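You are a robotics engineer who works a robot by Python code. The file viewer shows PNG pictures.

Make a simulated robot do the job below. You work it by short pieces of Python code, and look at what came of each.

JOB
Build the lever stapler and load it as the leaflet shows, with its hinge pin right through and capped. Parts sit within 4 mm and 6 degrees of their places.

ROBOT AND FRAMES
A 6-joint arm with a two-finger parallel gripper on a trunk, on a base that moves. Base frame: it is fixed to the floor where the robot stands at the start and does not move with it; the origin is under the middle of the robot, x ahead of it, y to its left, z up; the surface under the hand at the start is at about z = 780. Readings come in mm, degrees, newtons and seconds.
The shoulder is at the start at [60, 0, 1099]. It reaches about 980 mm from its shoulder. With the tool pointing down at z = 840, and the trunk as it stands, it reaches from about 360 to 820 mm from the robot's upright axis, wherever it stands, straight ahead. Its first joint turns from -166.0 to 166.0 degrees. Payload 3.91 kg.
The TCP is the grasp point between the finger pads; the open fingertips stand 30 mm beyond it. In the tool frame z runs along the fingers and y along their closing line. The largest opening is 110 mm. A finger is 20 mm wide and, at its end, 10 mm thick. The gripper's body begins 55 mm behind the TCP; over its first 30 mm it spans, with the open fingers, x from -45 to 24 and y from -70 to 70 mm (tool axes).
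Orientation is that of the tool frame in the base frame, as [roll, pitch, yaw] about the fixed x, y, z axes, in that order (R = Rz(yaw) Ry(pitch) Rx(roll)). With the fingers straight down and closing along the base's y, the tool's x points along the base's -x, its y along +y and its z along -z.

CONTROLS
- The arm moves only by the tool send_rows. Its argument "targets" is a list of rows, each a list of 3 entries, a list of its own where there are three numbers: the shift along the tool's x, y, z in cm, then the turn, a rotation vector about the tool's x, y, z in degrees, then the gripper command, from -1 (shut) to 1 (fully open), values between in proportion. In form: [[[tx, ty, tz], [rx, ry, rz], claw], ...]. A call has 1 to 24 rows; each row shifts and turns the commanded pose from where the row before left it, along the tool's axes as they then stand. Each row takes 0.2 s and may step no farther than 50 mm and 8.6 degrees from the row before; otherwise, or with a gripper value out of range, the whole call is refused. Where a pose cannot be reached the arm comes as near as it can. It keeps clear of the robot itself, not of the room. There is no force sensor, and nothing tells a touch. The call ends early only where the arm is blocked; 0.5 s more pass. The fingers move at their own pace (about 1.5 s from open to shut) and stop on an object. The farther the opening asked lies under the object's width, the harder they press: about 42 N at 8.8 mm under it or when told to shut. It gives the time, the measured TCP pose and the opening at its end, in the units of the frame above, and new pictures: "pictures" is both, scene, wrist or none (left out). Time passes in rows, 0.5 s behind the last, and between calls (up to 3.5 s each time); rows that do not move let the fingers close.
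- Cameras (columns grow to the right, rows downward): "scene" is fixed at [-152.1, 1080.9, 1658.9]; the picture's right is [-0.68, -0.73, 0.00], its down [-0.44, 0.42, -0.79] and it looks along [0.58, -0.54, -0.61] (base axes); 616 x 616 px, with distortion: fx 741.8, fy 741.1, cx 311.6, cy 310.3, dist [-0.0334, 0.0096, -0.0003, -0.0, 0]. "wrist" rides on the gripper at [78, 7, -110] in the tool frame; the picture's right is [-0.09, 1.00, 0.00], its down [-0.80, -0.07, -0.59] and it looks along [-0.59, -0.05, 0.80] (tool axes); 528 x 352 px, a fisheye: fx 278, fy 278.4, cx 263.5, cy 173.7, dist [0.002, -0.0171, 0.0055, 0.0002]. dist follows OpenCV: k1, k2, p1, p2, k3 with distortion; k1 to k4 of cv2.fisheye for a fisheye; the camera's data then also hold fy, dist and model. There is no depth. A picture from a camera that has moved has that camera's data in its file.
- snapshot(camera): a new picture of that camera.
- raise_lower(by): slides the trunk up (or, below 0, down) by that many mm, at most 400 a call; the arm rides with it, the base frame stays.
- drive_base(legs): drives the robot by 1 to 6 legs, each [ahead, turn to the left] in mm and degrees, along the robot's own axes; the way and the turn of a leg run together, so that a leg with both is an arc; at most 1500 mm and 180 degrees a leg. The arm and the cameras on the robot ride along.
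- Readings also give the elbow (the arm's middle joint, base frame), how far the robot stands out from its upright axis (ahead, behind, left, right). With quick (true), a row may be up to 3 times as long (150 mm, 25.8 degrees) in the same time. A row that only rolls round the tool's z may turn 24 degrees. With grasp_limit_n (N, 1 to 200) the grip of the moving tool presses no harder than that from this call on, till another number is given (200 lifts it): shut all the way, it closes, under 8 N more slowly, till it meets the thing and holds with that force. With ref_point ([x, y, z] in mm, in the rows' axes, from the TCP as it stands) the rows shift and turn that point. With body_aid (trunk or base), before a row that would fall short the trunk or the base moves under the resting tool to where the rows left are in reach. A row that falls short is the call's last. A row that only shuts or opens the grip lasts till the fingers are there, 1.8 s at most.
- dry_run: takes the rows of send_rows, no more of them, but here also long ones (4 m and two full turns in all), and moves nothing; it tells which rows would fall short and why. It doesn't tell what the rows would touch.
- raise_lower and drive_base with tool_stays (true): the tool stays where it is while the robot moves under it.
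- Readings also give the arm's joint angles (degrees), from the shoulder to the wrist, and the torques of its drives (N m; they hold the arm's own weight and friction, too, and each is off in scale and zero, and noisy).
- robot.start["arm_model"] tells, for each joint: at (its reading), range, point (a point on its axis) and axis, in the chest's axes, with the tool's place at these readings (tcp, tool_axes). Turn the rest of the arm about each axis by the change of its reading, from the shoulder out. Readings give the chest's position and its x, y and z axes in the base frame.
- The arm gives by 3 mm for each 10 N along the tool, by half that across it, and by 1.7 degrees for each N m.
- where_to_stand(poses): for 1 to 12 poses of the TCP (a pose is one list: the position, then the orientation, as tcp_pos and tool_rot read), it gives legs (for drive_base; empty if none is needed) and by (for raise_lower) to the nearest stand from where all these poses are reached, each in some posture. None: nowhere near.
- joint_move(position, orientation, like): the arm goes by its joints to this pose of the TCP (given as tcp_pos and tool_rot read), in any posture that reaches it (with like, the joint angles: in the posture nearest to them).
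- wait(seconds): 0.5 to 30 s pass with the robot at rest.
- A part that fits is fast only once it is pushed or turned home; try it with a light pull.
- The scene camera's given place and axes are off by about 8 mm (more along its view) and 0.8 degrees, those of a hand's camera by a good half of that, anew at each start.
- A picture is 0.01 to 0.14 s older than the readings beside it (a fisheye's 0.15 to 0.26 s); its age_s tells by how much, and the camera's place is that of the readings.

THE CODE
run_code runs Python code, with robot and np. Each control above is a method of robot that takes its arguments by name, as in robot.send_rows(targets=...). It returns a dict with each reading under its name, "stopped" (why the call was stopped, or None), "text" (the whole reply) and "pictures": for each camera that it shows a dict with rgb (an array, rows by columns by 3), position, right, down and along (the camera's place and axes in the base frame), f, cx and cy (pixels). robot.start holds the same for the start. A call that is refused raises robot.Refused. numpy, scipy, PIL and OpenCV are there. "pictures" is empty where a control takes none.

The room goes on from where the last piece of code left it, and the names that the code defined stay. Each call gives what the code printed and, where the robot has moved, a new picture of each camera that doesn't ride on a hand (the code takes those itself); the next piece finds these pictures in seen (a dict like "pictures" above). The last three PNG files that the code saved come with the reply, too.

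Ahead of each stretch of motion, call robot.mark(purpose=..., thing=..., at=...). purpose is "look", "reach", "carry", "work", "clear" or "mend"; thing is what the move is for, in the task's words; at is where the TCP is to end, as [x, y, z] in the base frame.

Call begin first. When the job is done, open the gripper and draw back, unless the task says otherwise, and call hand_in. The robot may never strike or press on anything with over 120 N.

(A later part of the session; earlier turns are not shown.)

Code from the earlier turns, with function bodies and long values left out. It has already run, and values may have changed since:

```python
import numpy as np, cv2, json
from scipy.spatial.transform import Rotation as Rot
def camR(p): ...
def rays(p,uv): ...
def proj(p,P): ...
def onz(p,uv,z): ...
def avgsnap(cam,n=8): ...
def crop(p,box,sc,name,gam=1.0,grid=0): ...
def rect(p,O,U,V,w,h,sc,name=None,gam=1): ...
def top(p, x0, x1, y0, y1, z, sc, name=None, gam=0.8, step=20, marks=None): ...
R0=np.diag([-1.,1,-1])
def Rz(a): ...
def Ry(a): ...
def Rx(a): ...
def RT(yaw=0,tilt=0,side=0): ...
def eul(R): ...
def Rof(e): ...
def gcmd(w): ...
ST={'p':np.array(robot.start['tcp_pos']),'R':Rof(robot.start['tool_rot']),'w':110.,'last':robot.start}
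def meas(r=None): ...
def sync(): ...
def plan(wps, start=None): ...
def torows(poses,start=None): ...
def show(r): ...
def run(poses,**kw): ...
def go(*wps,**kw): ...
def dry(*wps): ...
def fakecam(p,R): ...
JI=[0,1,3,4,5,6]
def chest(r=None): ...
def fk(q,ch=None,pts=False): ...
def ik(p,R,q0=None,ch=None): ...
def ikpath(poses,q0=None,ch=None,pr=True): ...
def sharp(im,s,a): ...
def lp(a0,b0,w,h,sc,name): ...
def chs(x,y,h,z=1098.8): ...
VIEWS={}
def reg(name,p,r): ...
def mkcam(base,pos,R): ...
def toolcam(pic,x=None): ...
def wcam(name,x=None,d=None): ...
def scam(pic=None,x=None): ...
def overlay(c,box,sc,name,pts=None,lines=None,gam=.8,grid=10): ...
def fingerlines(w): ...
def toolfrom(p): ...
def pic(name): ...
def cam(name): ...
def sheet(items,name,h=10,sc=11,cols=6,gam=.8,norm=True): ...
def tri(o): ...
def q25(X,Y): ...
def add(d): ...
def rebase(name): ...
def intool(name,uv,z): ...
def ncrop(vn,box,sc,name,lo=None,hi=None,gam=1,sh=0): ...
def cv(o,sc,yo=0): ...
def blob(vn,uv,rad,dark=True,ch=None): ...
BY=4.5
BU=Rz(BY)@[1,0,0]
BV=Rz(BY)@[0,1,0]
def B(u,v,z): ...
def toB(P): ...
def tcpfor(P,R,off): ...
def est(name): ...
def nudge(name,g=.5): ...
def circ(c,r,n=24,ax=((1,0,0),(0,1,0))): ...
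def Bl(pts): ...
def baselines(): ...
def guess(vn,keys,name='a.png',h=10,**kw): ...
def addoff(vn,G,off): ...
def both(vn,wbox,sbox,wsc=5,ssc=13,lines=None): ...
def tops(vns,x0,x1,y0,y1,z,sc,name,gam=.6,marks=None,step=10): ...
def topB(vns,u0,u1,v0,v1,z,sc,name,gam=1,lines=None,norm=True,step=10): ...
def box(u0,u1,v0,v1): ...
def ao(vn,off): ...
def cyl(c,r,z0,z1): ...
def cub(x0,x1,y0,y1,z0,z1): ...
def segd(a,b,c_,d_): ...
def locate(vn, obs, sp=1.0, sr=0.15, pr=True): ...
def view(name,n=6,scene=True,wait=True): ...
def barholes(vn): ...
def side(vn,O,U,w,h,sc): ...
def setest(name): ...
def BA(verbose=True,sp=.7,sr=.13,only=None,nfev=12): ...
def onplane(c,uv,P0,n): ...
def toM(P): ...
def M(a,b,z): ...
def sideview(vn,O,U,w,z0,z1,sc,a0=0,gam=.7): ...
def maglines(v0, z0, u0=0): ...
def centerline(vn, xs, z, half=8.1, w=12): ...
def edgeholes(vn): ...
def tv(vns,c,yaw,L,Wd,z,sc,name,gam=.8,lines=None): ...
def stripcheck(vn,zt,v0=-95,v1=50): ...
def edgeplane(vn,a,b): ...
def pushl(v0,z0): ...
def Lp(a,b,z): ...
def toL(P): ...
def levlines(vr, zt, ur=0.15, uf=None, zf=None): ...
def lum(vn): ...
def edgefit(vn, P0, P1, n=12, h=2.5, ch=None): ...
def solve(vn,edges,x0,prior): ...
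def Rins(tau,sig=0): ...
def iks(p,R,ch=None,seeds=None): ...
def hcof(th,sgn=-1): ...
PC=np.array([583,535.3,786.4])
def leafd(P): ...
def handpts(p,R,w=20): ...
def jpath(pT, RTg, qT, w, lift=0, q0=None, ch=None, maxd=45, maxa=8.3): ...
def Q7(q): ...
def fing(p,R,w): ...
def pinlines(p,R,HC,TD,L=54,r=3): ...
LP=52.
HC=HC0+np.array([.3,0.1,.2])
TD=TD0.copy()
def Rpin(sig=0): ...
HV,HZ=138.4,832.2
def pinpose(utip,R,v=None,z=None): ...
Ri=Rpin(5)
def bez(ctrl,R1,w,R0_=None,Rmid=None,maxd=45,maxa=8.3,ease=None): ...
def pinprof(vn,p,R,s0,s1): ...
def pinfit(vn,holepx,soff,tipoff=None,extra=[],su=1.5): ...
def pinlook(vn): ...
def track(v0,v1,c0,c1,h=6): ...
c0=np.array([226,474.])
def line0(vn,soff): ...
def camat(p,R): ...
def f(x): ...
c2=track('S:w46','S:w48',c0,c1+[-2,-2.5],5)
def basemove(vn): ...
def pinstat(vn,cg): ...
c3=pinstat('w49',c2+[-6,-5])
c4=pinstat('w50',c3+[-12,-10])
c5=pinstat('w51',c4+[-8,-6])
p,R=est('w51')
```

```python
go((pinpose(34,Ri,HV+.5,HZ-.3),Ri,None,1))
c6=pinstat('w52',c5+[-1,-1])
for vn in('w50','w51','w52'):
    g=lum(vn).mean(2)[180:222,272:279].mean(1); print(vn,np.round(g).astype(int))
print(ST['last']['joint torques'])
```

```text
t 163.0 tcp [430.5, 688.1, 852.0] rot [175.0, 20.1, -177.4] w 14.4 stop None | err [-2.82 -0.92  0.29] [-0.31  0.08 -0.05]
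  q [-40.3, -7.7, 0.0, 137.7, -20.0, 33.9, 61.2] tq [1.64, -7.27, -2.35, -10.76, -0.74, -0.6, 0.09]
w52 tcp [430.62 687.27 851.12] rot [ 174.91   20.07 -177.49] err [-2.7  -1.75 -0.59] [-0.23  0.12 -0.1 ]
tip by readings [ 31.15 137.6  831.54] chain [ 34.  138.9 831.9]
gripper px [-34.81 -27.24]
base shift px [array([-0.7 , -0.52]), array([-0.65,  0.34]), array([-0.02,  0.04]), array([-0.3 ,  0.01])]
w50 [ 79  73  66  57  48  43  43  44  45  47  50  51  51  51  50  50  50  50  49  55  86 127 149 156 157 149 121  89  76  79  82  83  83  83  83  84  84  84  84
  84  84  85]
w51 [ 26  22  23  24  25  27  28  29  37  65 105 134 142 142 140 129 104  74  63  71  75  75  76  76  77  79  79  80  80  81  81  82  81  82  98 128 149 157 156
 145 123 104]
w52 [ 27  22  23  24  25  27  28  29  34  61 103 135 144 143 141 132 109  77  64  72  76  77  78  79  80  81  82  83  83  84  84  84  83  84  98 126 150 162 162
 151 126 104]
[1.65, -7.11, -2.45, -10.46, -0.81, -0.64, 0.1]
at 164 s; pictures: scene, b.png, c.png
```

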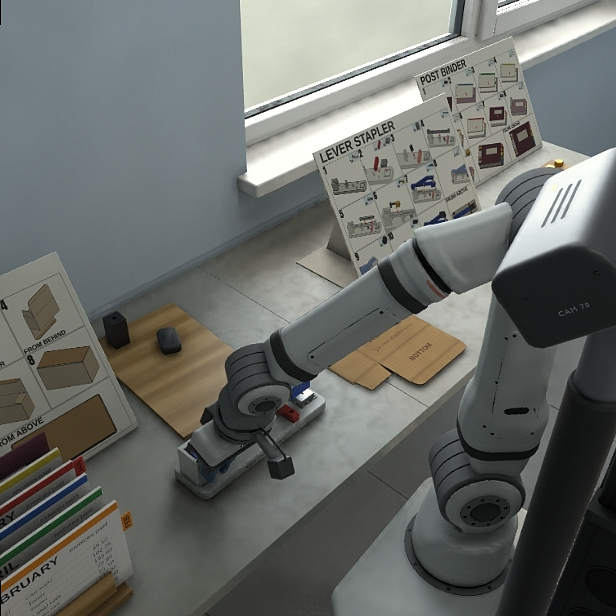

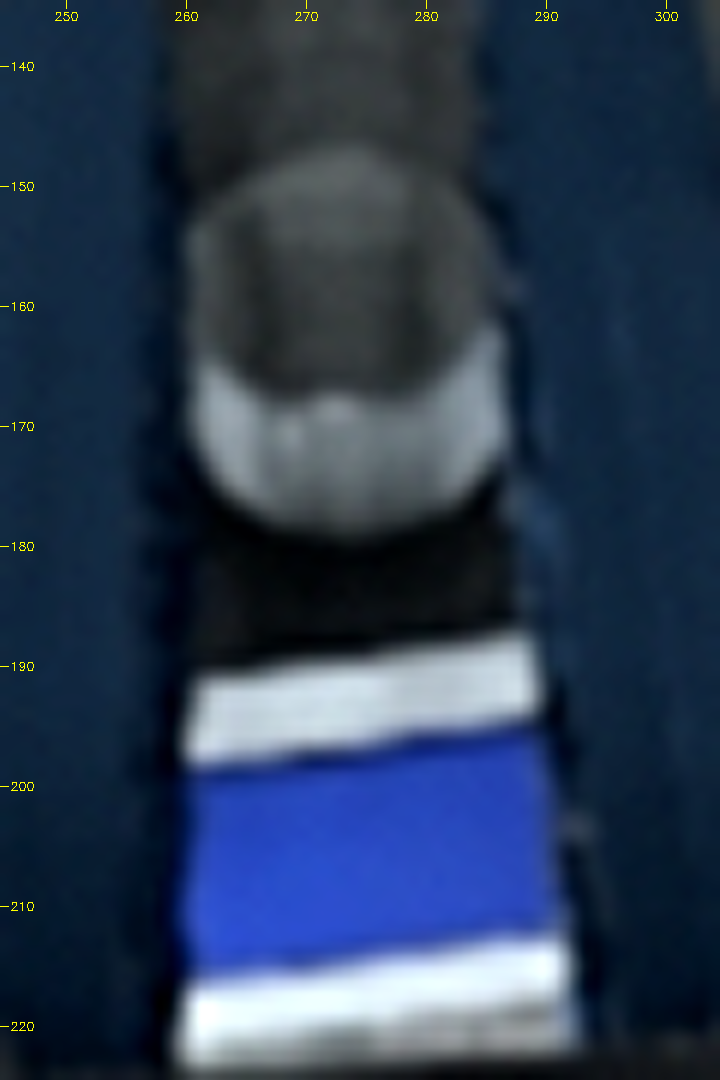

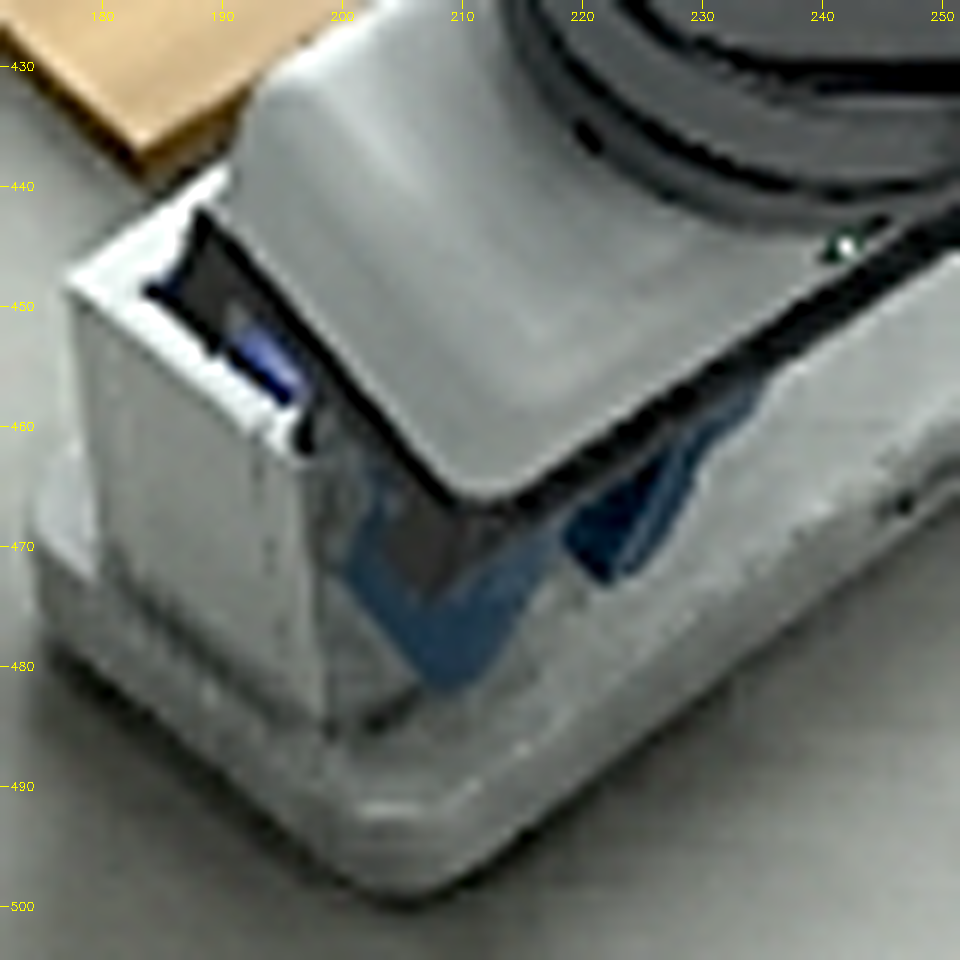

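```python
def levd(P):
    # rough distance to the stapler (boxes in base axes)
    Q=toB(np.atleast_2d(P)); out=[]
    bx=[(-37,37,-110,170,780,812),(-33,33,118,159,780,848),(-13,13,-85,30,780,903),(-13,13,30,75,780,882),(-13,13,75,120,780,862)]
    for q in Q: out.append(min(np.linalg.norm([max(b[0]-q[0],0,q[0]-b[1]),max(b[2]-q[1],0,q[1]-b[3]),max(b[4]-q[2],0,q[2]-b[5])]) for b in bx))
    return np.array(out)
def fpts(p,R,w): return p+np.array([(x,y,z) for x in(-10,10) for y in(-w/2-10,0,w/2+10) for z in(30,0,-30)])@R.T
def check(ps,q=None,step=1,extra=None):
    for i,(p,R,w) in enumerate(ps):
        q,e=ik(p,R,q); H=np.vstack([handpts(p,R),fpts(p,R,w)])
        if i%step==0 or i==len(ps)-1: print(p.round(0),q[JI].round(0),round(e,1),'minz',H[:,2].min().round(0),'leaf',leafd(H).min().round(0),'stapler',levd(H).min().round(0))
    return q
thc=48; t=np.radians(thc); tipC=np.array([np.sin(t),0,np.cos(t)]); acrC=np.array([-np.cos(t),0,np.sin(t)])
hcC=np.array([10,0,30])+tipC*1.2-acrC*1.0
sv=(ST['p'].copy(),ST['R'].copy())
for az in(90,-90):
    ST['p'],ST['R']=sv[0]-BU*14+[0,0,25],sv[1]
    Rc=Rz(az)@Ry(-thc)@R0; gc=PC-Rc@hcC; prec=gc-Rc[:,2]*35+[0,0,12]
    print('az',az,gc,prec)
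    ps=bez([ST['p']+[0,0,110],np.r_[prec[:2],1000]+[-30,0,0],prec],Rc,30)
    q=check(ps,step=2); print(len(ps))
    ST['p'],ST['R']=gc+[0,0,20],Rc
    Rq=Rz(BY)@Rx(25)@Ry(90-thc)@R0; pq=B(45,138.3,832.2)-Rq@hcC
    ps=bez([ST['p']+[0,0,70],pq+[20,-30,60],pq],Rq,0); check(ps,q,step=2); print(len(ps))
ST['p'],ST['R']=sv
```

```text
az 90 [583.   520.7  815.11] [583.   494.69 850.52]
[422. 684. 904.] [-40. -15. 136. -14.  38.  47.] 0.0 minz 870.0 leaf 204.0 stapler 21.0
[444. 653. 944.] [-26. -21. 135.   6.  38.   6.] 0.0 minz 909.0 leaf 206.0 stapler 29.0
[480. 604. 961.] [ -5. -21. 134.  32.  44. -45.] 0.0 minz 927.0 leaf 200.0 stapler 26.0
[521. 552. 952.] [ 12. -12. 130.  46.  57. -84.] 0.0 minz 920.0 leaf 196.0 stapler 24.0
[558. 512. 917.] [  21.    1.  125.   50.   65. -111.] 0.0 minz 886.0 leaf 195.0 stapler 32.0
[583. 495. 851.] [  23.   15.  121.   51.   69. -134.] 0.0 minz 823.0 leaf 185.0 stapler 32.0
11
[583. 523. 850.] [  18.   14.  121.   48.   66. -122.] 0.0 minz 821.0 leaf 162.0 stapler 24.0
[581. 540. 872.] [ 13.  11. 117.  39.  67. -96.] 0.0 minz 840.0 leaf 154.0 stapler 31.0
[577. 569. 886.] [  6.  12. 112.  32.  71. -72.] 0.0 minz 853.0 leaf 137.0 stapler 55.0
[571. 604. 889.] [ -0.  15. 108.  28.  76. -51.] 0.0 minz 857.0 leaf 118.0 stapler 56.0
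[564. 641. 883.] [ -6.  19. 103.  26.  82. -32.] 0.0 minz 852.0 leaf 90.0 stapler 43.0
[556. 672. 869.] [ -9.  24.  99.  27.  87. -17.] 0.0 minz 837.0 leaf 63.0 stapler 22.0
[547. 693. 845.] [-11.  30.  97.  29.  92.  -3.] 0.0 minz 815.0 leaf 38.0 stapler 13.0
13
az -90 [583.   549.9  815.11] [583.   575.91 850.52]
[422. 686. 901.] [-44. -12. 133. -23.  46.  71.] 0.0 minz 868.0 leaf 204.0 stapler 25.0
[438. 673. 936.] [-45. -11. 127. -28.  59.  85.] 0.0 minz 905.0 leaf 203.0 stapler 37.0
[465. 651. 957.] [-42.  -7. 122. -32.  68.  95.] 0.0 minz 925.0 leaf 191.0 stapler 46.0
[498. 626. 960.] [-38.  -2. 118. -36.  74. 105.] 0.0 minz 928.0 leaf 176.0 stapler 32.0
[533. 601. 944.] [-33.   4. 114. -38.  78. 115.] 0.0 minz 913.0 leaf 154.0 stapler 24.0
[562. 583. 909.] [-28.  13. 111. -39.  81. 127.] 0.0 minz 879.0 leaf 108.0 stapler 42.0
[583. 576. 851.] [-25.  24. 107. -38.  83. 141.] 0.0 minz 823.0 leaf 43.0 stapler 38.0
13
[583. 551. 847.] [-22.  20. 112. -38.  76. 133.] 0.0 minz 818.0 leaf 60.0 stapler 32.0
[582. 559. 866.] [-20.  15. 112. -31.  71. 114.] 0.0 minz 834.0 leaf 96.0 stapler 27.0
[579. 574. 879.] [-18.  12. 110. -21.  69.  95.] 0.0 minz 846.0 leaf 100.0 stapler 39.0
[576. 594. 887.] [-16.  11. 108. -10.  69.  76.] 0.0 minz 855.0 leaf 104.0 stapler 53.0
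[571. 616. 889.] [-14.  12. 106.   1.  71.  57.] 0.0 minz 857.0 leaf 89.0 stapler 61.0
[566. 639. 886.] [-12.  15. 104.  11.  74.  41.] 0.0 minz 854.0 leaf 68.0 stapler 52.0
[560. 660. 878.] [-11.  19. 102.  19.  80.  25.] 0.0 minz 845.0 leaf 56.0 stapler 33.0
[554. 679. 864.] [-11.  24.  99.  25.  86.  11.] 0.0 minz 832.0 leaf 50.0 stapler 21.0
[547. 693. 845.] [-11.  30.  97.  29.  92.  -3.] 0.0 minz 815.0 leaf 38.0 stapler 13.0
17
at 164 s; pictures: none, as the robot has not moved
```

```python
Rc=Rz(90)@Ry(-thc)@R0; gc=PC-Rc@hcC; prec=gc-Rc[:,2]*30+[0,0,10]
robot.mark(purpose='clear',thing='hinge pin',at=[float(x) for x in ST['p']-BU*16+[0,0,25]])
go((ST['p']-BU*2,None,None,3),(None,None,28))
go((ST['p']-BU*14+[0,0,25],None,28,15))
robot.mark(purpose='reach',thing='cap',at=[float(x) for x in gc])
ps=bez([ST['p']+[0,0,125],np.r_[prec[:2],1015]+[-20,0,0],prec],Rc,28,maxd=40)
check(ps,step=2)
run(ps)
view('w53')
crop(pic('w53'),(0,0,528,352),2.5,'a.png',.8,20)
G=guess('w53',['cap','st2','hFF','hFR','bNL','bFL','bxBR','bxf','hoB','hoD','hoG','hoC','bFR','bNR','cnotch','cflap'],'b.png',h=12,sc=10)
ncrop('S:w53',(165,340,335,510),7,'c.png',gam=.8,sh=.4)
```

```text
t 164.2 tcp [430.0, 688.2, 852.5] rot [174.9, 20.1, -177.4] w 28.3 stop None | err [-1.32 -0.66  0.79] [-0.22  0.08 -0.01]
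  q [-40.6, -7.9, 0.0, 137.7, -20.1, 34.1, 61.4] tq [0.53, -6.29, -2.42, -7.69, -0.32, -0.05, 0.16]
t 165.1 tcp [418.3, 687.1, 877.6] rot [174.9, 20.1, -177.4] w 28.3 stop None | err [ 0.93 -0.66  0.89] [-0.22  0.08 -0.01]
  q [-42.4, -11.6, 0.0, 136.5, -18.6, 39.3, 61.0] tq [0.35, -4.66, -2.48, -8.7, -0.23, 0.07, 0.13]
[421. 683. 908.] [-40. -16. 136. -14.  39.  47.] 0.0 minz 874.0 leaf 208.0 stapler 26.0
[445. 653. 953.] [-26. -22. 134.   6.  39.   6.] 0.0 minz 919.0 leaf 210.0 stapler 38.0
[483. 604. 971.] [ -5. -21. 132.  32.  46. -45.] 0.0 minz 938.0 leaf 202.0 stapler 37.0
[526. 554. 960.] [ 12. -12. 128.  46.  58. -83.] 0.0 minz 928.0 leaf 195.0 stapler 33.0
[563. 513. 917.] [  21.    2.  124.   50.   66. -112.] 0.0 minz 887.0 leaf 191.0 stapler 38.0
[583. 498. 845.] [  23.   15.  122.   51.   68. -134.] 0.0 minz 818.0 leaf 181.0 stapler 30.0
t 167.8 tcp [582.3, 498.1, 847.3] rot [-179.9, 47.7, -89.9] w 28.3 stop None | err [-0.7  -0.3   2.12] [-0.3  -0.07  0.03]
  q [22.8, 14.8, 0.0, 121.7, 50.7, 68.4, -134.1] tq [0.18, -13.83, -2.49, -6.81, 0.52, 0.8, 0.1]
w53 tcp [582.65 497.39 846.87] rot [179.88  47.57 -90.12] err [-0.35 -1.01  1.69] [-0.43  0.08 -0.03]
at 168 s; pictures: scene, a.png, b.png, c.png
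```

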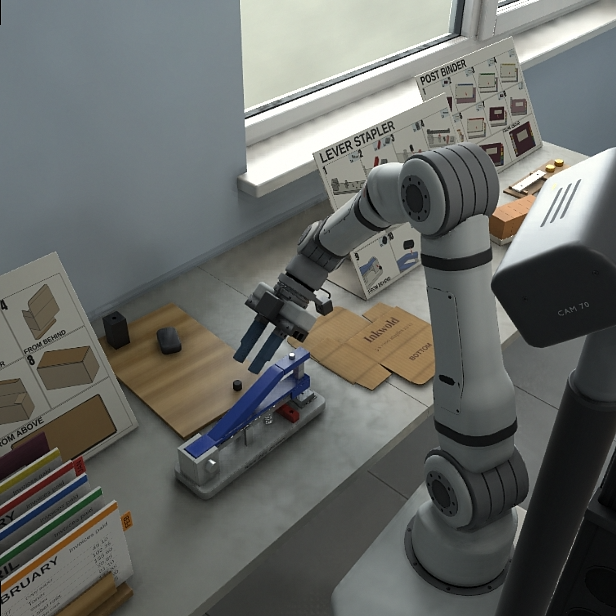

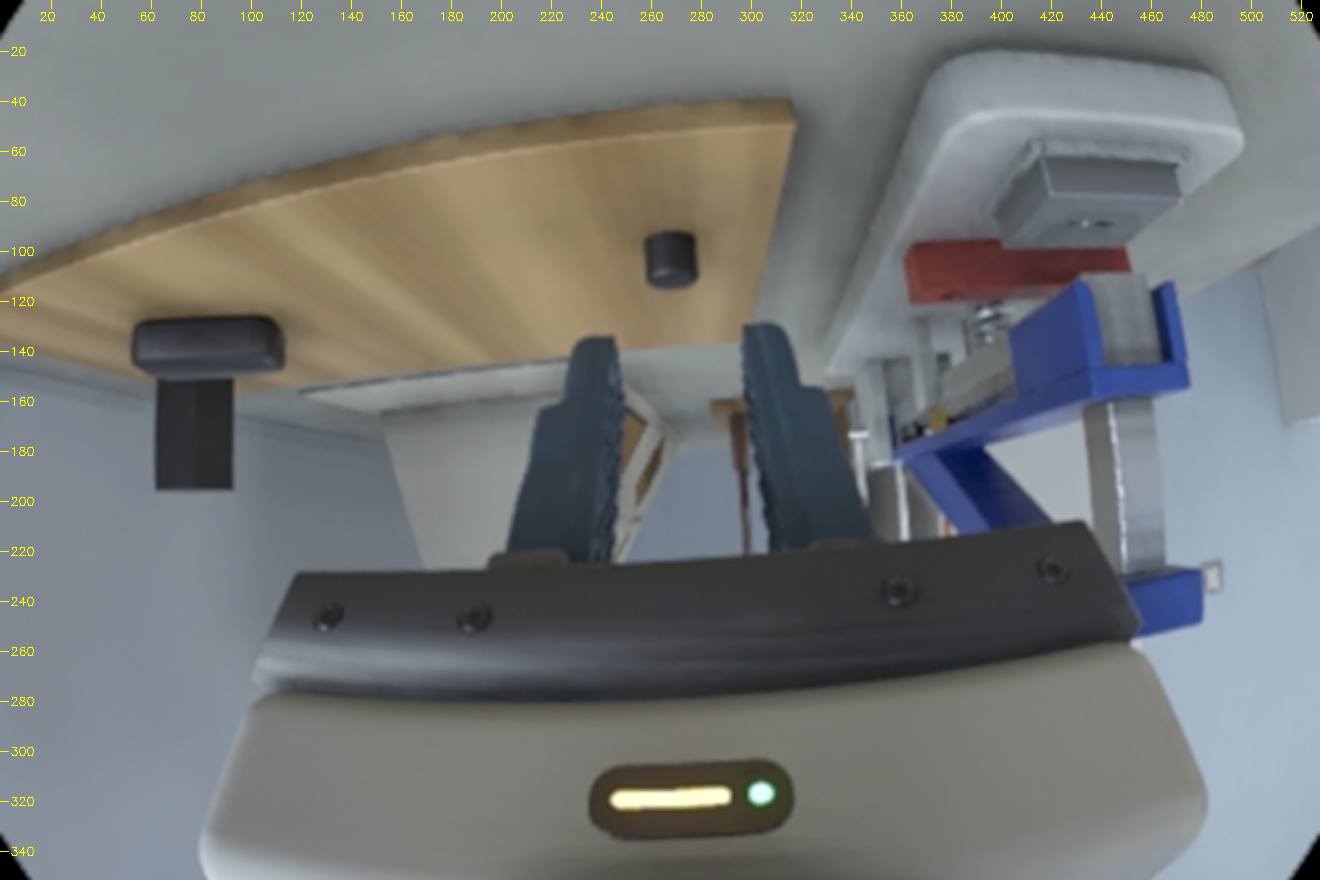

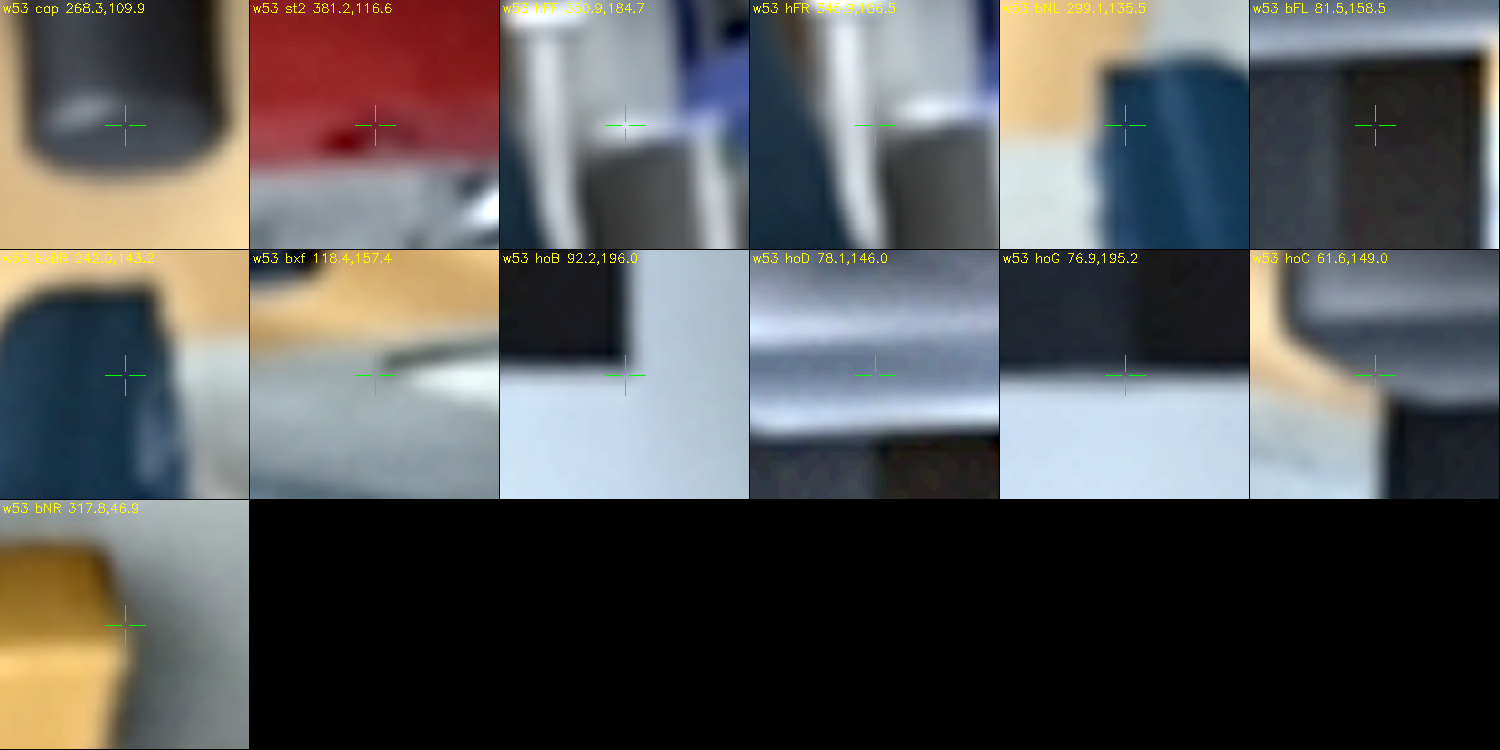

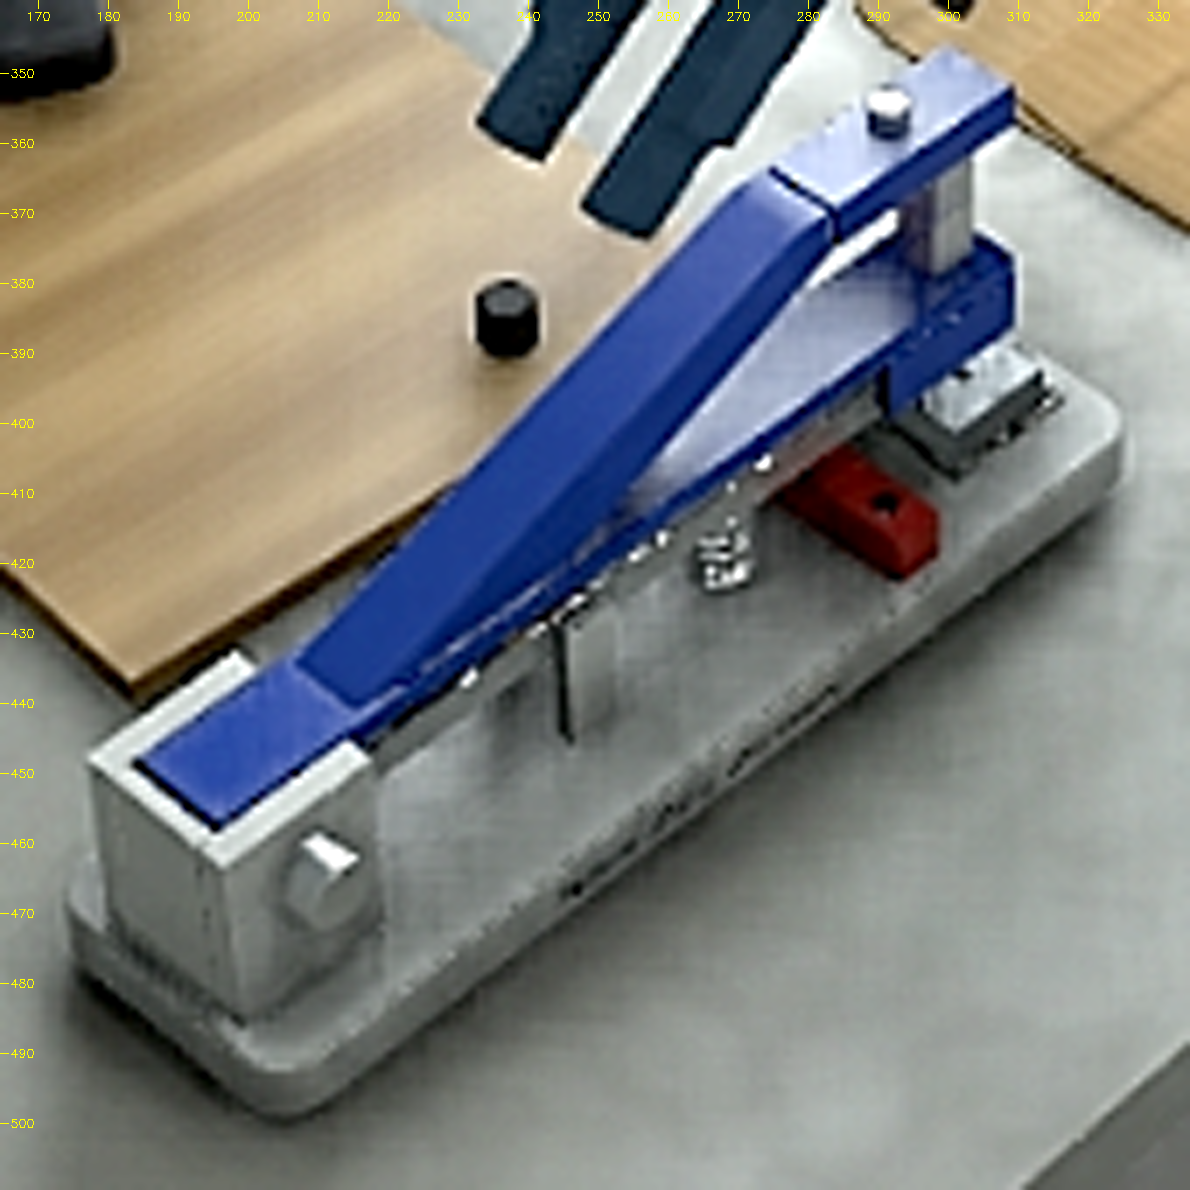

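```python
off={'cap':(.3,1.2),'hoB':(.5,-.7),'bNR':(.3,2),'bxf':(.3,-.3)}
obs=[(k,(G[k][0]+o[0],G[k][1]+o[1])) for k,o in off.items()]
locate('w53',obs,sp=1.5,sr=.25)
p,R=est('w53'); print(p,p-ST['p'],np.degrees(Rot.from_matrix(R@ST['R'].T).as_rotvec()))
CL=cyl((583.2,535.4),7,786.5,798.6)
overlay(cam('w53'),(245,80,295,125),20,'a.png',lines=CL,gam=.7)
overlay(cam('S:w53'),(222,345,272,400),18,'c.png',lines=CL+fing(p,R,29),gam=.6)
overlay(cam('w53'),(325,150,385,200),18,'b.png',lines=[circ(B(u,HV,HZ),3,ax=(BV,(0,0,1))) for u in(23,31.7)]+[Bl([(22.9,118.5,797),(22.9,118.5,847.2),(22.9,158.2,847.2),(22.9,158.2,797)])],gam=.8)
# shift of the stapler
for c in[(181,451),(197,462),(216,449),(205,494),(247,440),(292,413),(318,402),(293,356)]:
    c=np.array(c,float); d=track('S:w42','S:w53',c,c,6)-c; z={451:847,462:847,449:847,494:790,440:800,413:811,402:796,356:900}[int(c[1])]
    a=onz(cam('S'),c,z)[0]; b=onz(cam('S'),c+d,z)[0]; print(toB(a).round(0),(toB(b)-toB(a)).round(2))
```

```text
w53 d [-0.09 -1.06 -0.47  0.06 -0.24  0.03] res [-0.  -0.2 -0.1  0.3  0.   0.   0.1 -0.1] tcp B [ 93.64 -66.07 846.77] ST B [ 94.54 -64.41 845.18]
[582.24 496.68 846.77] [-0.76 -1.72  1.59] [-0.31 -0.2   0.01]
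[ 14. 158. 847.] [1.13 0.13 0.  ]
[-18. 156. 847.] [ 1.28  0.22 -0.  ]
[-20. 121. 847.] [1.17 0.29 0.  ]
[-31. 158. 790.] [1.44 0.1  0.  ]
[ -7.  51. 800.] [ 1.31 -0.06 -0.  ]
[-25. -30. 811.] [ 0.54  0.15 -0.  ]
[-29. -88. 796.] [-0.33 -0.06  0.  ]
[ -3. -56. 900.] [ 0.05 -0.5   0.  ]
at 168 s; pictures: a.png, c.png, b.png
```

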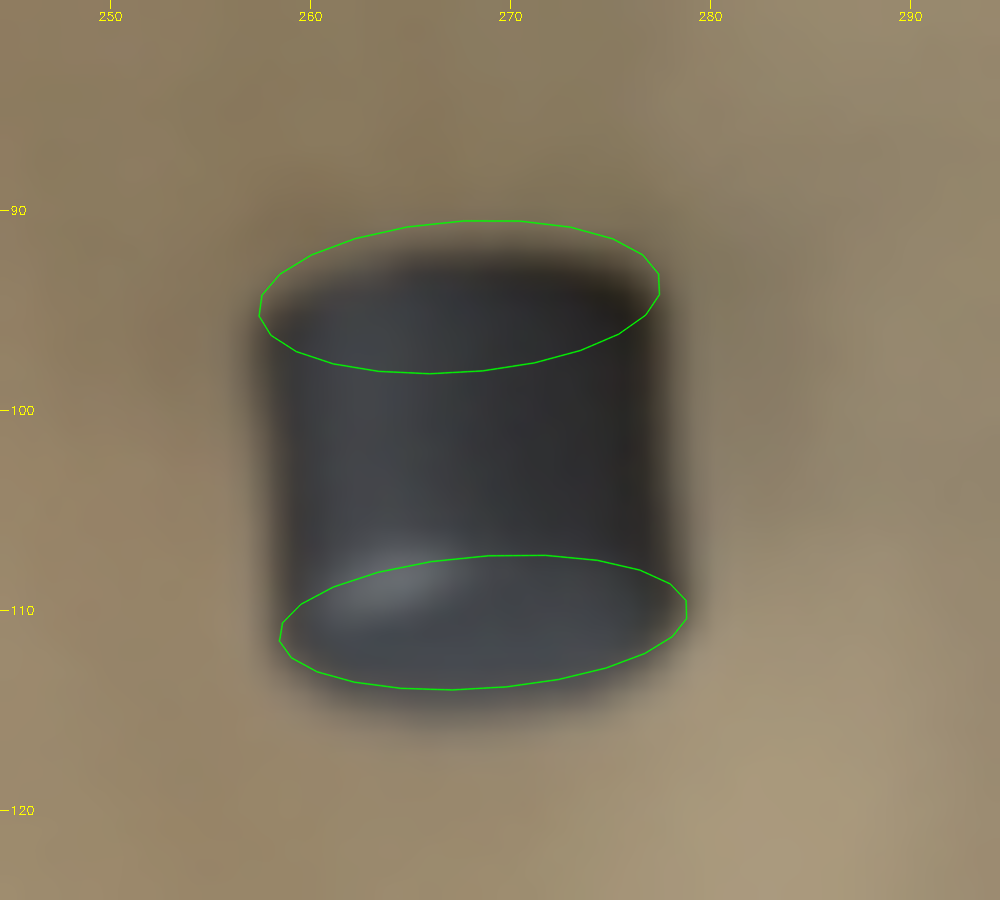

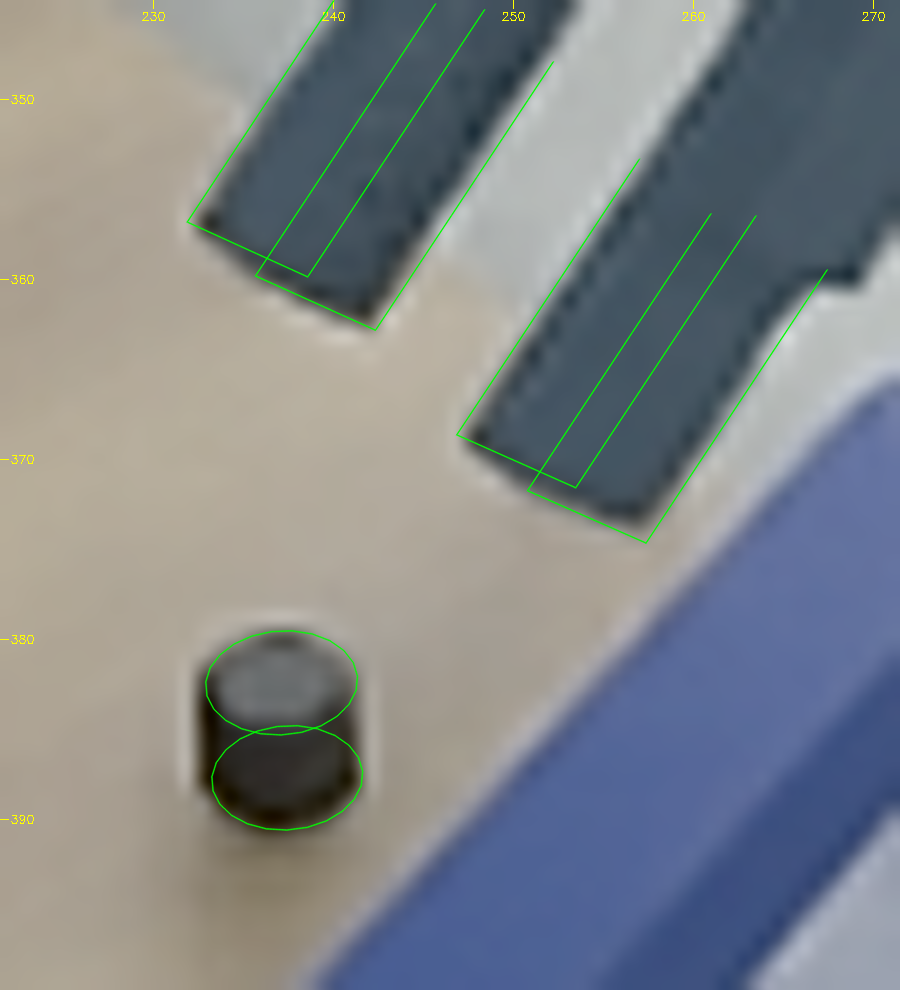

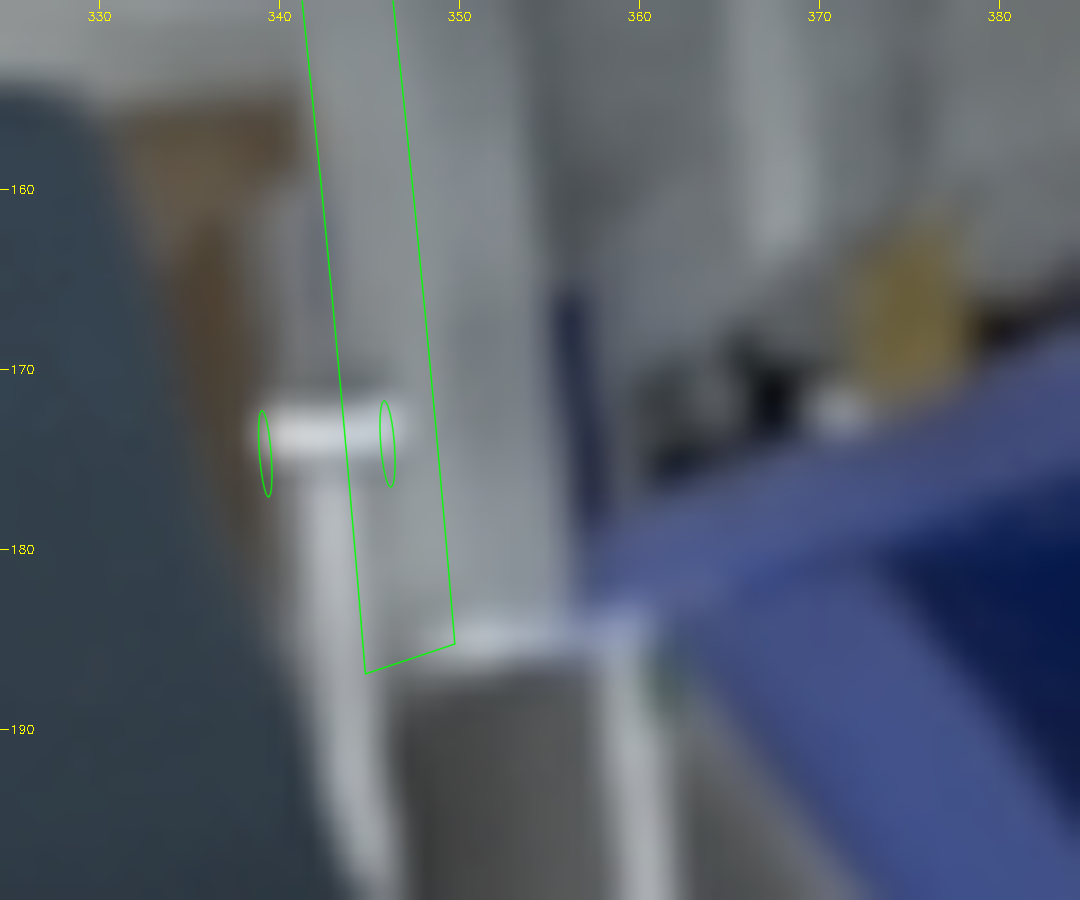

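```python
VIEWS['w53']['d'][2]-=1.0
nudge('w53',.85)
PC=np.array([583.2,535.4,786.5]); gc=PC-Rc@hcC
go((gc+[0,-4,7],Rc,26,15),(gc+[0,0,.3],Rc,26,4))
view('w54')
G=guess('w54',['cap','bNR','hoB','bxf','bxBR','bNL'],'b.png',h=14,sc=9)
p,R=est('w54')
overlay(cam('w54'),(235,105,305,165),16,'a.png',lines=CL+fing(p,R,27),gam=.7)
overlay(cam('S:w54'),(215,355,265,405),18,'c.png',lines=CL+fing(p,R,27),gam=.6)
```

```text
t 169.6 tcp [582.4, 521.2, 815.6] rot [179.4, 48.1, -90.5] w 26.4 stop None | err [-0.8   0.4   0.09] [ 0.1   0.4  -0.05]
  q [19.7, 17.8, 0.0, 123.8, 54.3, 64.1, -136.7] tq [0.7, -14.56, -2.36, -6.23, 0.4, 0.84, 0.1]
w54 tcp [583.33 519.61 816.69] rot [179.25  47.94 -90.54] err [ 0.13 -1.19  1.19] [-0.06  0.5   0.01]
at 170 s; pictures: scene, b.png, a.png, c.png
```

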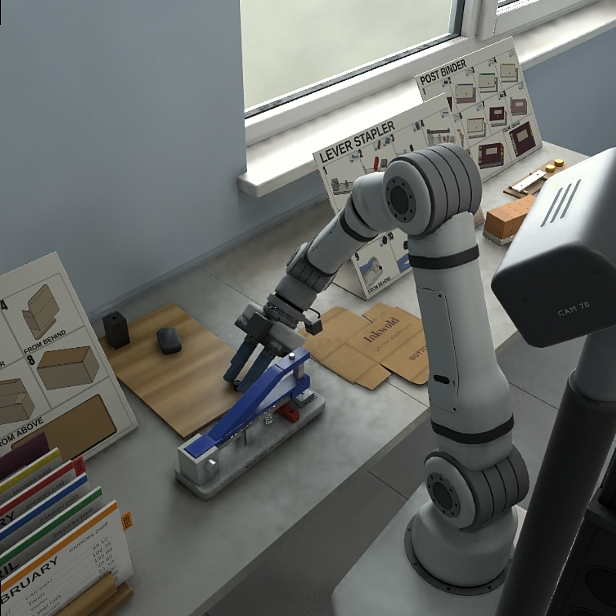

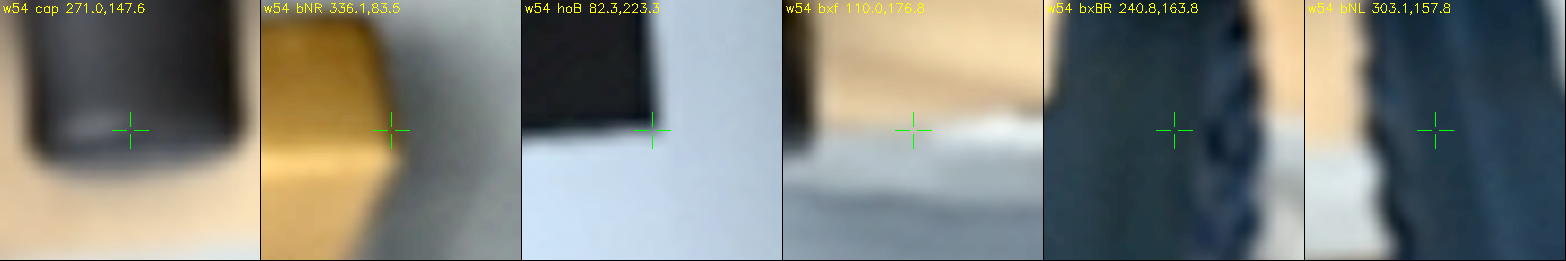

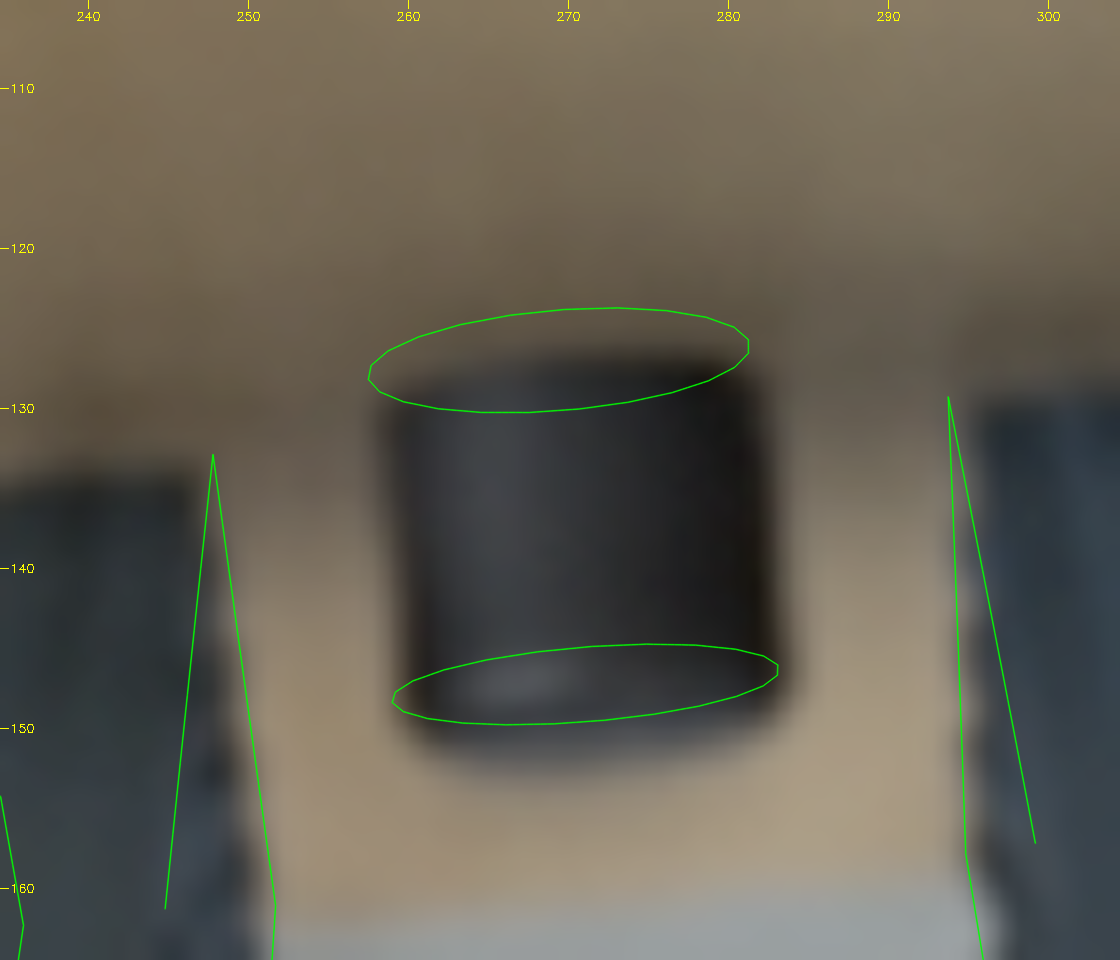

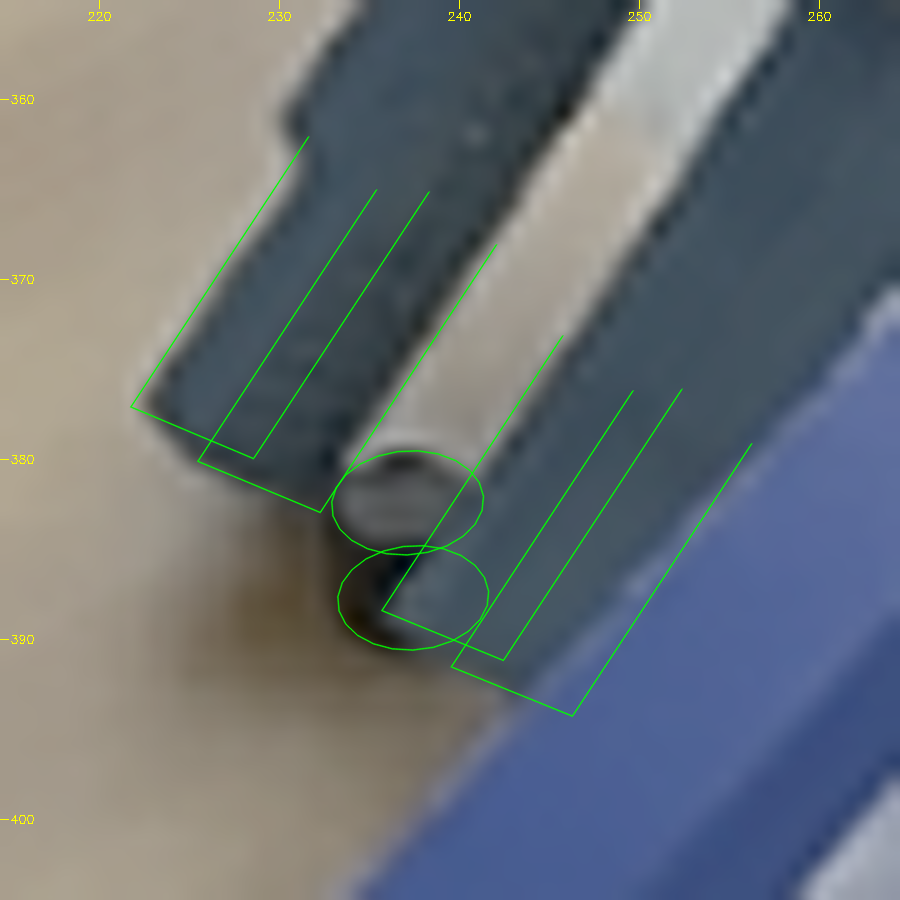

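```python
go((None,None,0),grasp_limit_n=40)
view('g10')
p,R=est('g10')
G=guess('g10',['cap','bNR','hoB','bxBR','bNL','st2'],'b.png',h=14,sc=9)
overlay(cam('g10'),(235,105,305,165),16,'a.png',lines=CL,gam=.6)
```

```text
t 170.9 tcp [583.1, 521.8, 817.4] rot [179.4, 48.1, -90.5] w 13.8 stop None | err [-0.1   1.    1.89] [ 0.1   0.4  -0.05]
  q [19.8, 17.7, 0.0, 123.7, 54.2, 64.2, -136.6] tq [0.7, -14.3, -2.51, -6.34, 0.36, 0.89, 0.12]
g10 tcp [583.76 520.09 816.8 ] rot [179.24  47.9  -90.61] err [ 0.56 -0.71  1.29] [-0.1   0.51 -0.05]
at 171 s; pictures: scene, b.png, a.png
```

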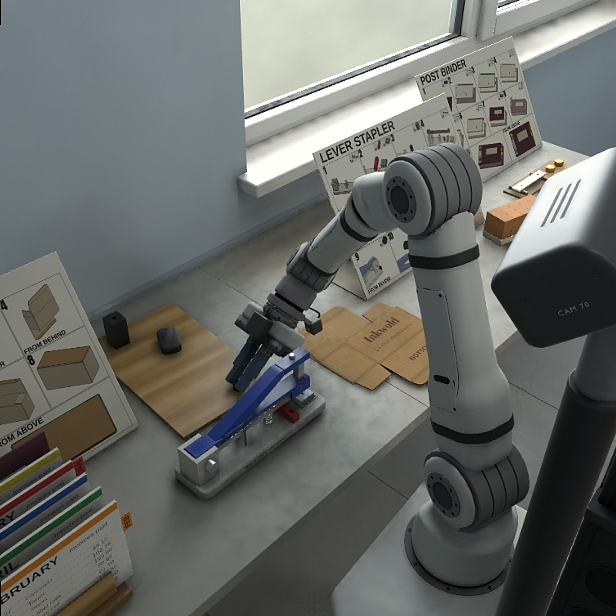

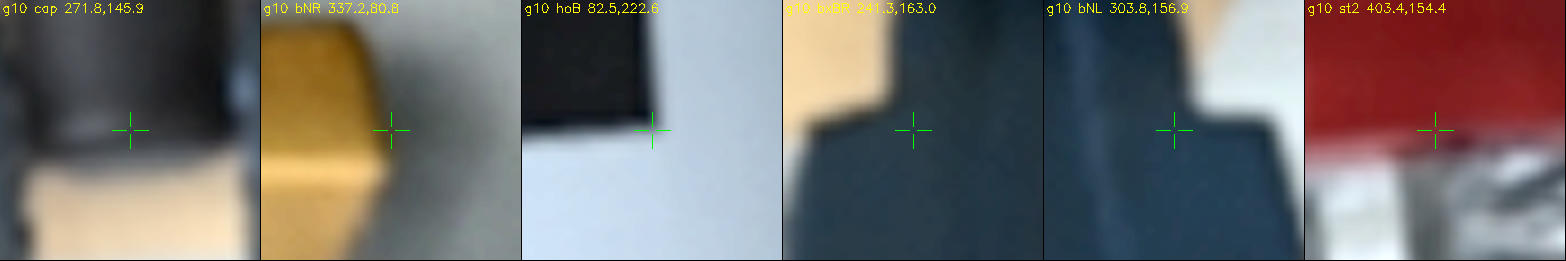

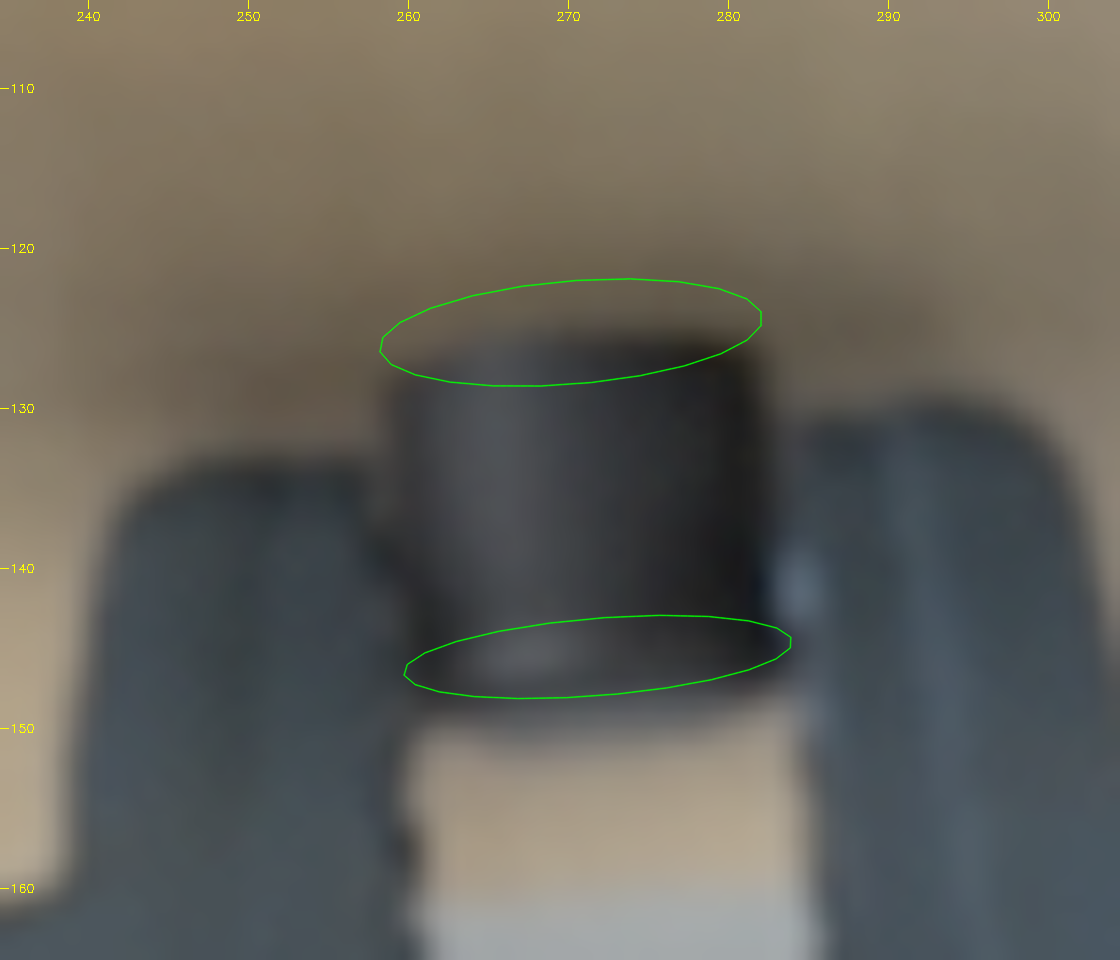

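```python
off={'bNR':(-.3,4.0),'hoB':(.6,.2)}
obs=[(k,(G[k][0]+o[0],G[k][1]+o[1])) for k,o in off.items()]+[(PC+[0,0,6.05],(270.9,137.9))]
locate('g10',obs,sp=1.5,sr=.25)
p,R=est('g10'); print(p,p-ST['p'],np.degrees(Rot.from_matrix(R@ST['R'].T).as_rotvec()))
CC=R.T@(PC-p); CD=R.T@np.array([0,0,-1.]); print('cap face in tool',CC,CD,hcC,'corner',p+R@[10,0,30])
overlay(cam('S:g10'),(215,355,265,405),18,'c.png',lines=CL+fing(p,R,14.8),gam=.6)
overlay(cam('g10'),(235,105,305,165),16,'a.png',lines=CL+fing(p,R,14.8),gam=.6)
BY2=BY-.35; BU2=Rz(BY2)@[1,0,0]; BV2=Rz(BY2)@[0,1,0]; H0=B(1.35,138.55,0)
def Hh(u,v,z): return H0+BU2*u+BV2*v+[0,0,z]
def toH(P): P=np.asarray(P)-H0; return np.stack([P@BU2,P@BV2,P[...,2]],-1)
def Rcap(sig):
    R=Rz(BY2)@Rx(sig)@Ry(90-thc)@R0; d=R@CD; ax=np.cross(d,-BU2); return Rot.from_rotvec(ax/np.linalg.norm(ax)*np.arcsin(np.linalg.norm(ax))).as_matrix()@R
Rq=Rcap(25)
def cappose(u,v=0,z=831.8): return Hh(u,v,z)-Rq@CC
pq=cappose(40)
sv=(ST['p'].copy(),ST['R'].copy()); nudge('g10',.8)
ps=bez([ST['p']+[0,0,70],pq+[22,-30,50],pq],Rq,0,ease=lambda s:np.clip((s-.08)/.85,0,1)); check(ps); print(len(ps))
print(robot.dry_run(targets=torows(ps))['text']); PS=ps
```

```text
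g10 d [-0.23 -0.92 -1.21  0.09 -0.15 -0.05] res [-0.  -0.  -0.1  0.1  0.1 -0.1] tcp B [ 96.38 -42.87 815.89] ST B [ 96.49 -42.1  815.51]
[583.15 520.02 815.89] [-0.05 -0.77  0.38] [ 0.09  0.3  -0.1 ]
cap face in tool [11.6  -0.18 31.07] [ 0.74 -0.01  0.67] [11.56  0.   30.06] corner [583.03 535.67 788.4 ]
[582. 526. 838.] [  18.   15.  122.   51.   65. -127.] 0.0 minz 810.0 leaf 157.0 stapler 24.0
[581. 533. 848.] [  16.   13.  121.   47.   65. -114.] 0.0 minz 818.0 leaf 154.0 stapler 24.0
[580. 542. 857.] [  13.   12.  119.   42.   65. -102.] 0.0 minz 825.0 leaf 148.0 stapler 25.0
[578. 554. 864.] [ 10.  12. 117.  38.  66. -90.] 0.0 minz 831.0 leaf 141.0 stapler 30.0
[577. 567. 869.] [  7.  12. 115.  35.  68. -79.] 0.0 minz 836.0 leaf 134.0 stapler 39.0
[574. 581. 873.] [  4.  13. 112.  32.  70. -67.] 0.0 minz 841.0 leaf 126.0 stapler 45.0
[572. 595. 876.] [  2.  14. 110.  29.  73. -57.] 0.0 minz 844.0 leaf 119.0 stapler 53.0
[569. 611. 877.] [ -1.  16. 108.  28.  76. -47.] 0.0 minz 846.0 leaf 111.0 stapler 52.0
[566. 626. 877.] [ -3.  18. 105.  27.  79. -38.] 0.0 minz 845.0 leaf 99.0 stapler 50.0
[562. 641. 875.] [ -6.  20. 103.  26.  82. -30.] 0.0 minz 843.0 leaf 85.0 stapler 39.0
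[559. 654. 872.] [ -7.  22. 101.  26.  85. -22.] 0.0 minz 839.0 leaf 74.0 stapler 28.0
[555. 667. 867.] [ -9.  25.  99.  27.  89. -14.] 0.0 minz 835.0 leaf 63.0 stapler 21.0
[551. 678. 861.] [-10.  27.  98.  28.  91.  -8.] 0.0 minz 829.0 leaf 54.0 stapler 17.0
[544. 692. 846.] [-11.  30.  98.  30.  91.  -3.] 0.0 minz 815.0 leaf 41.0 stapler 10.0
14
every row is in reach
at 171 s; pictures: scene, c.png, a.png
```

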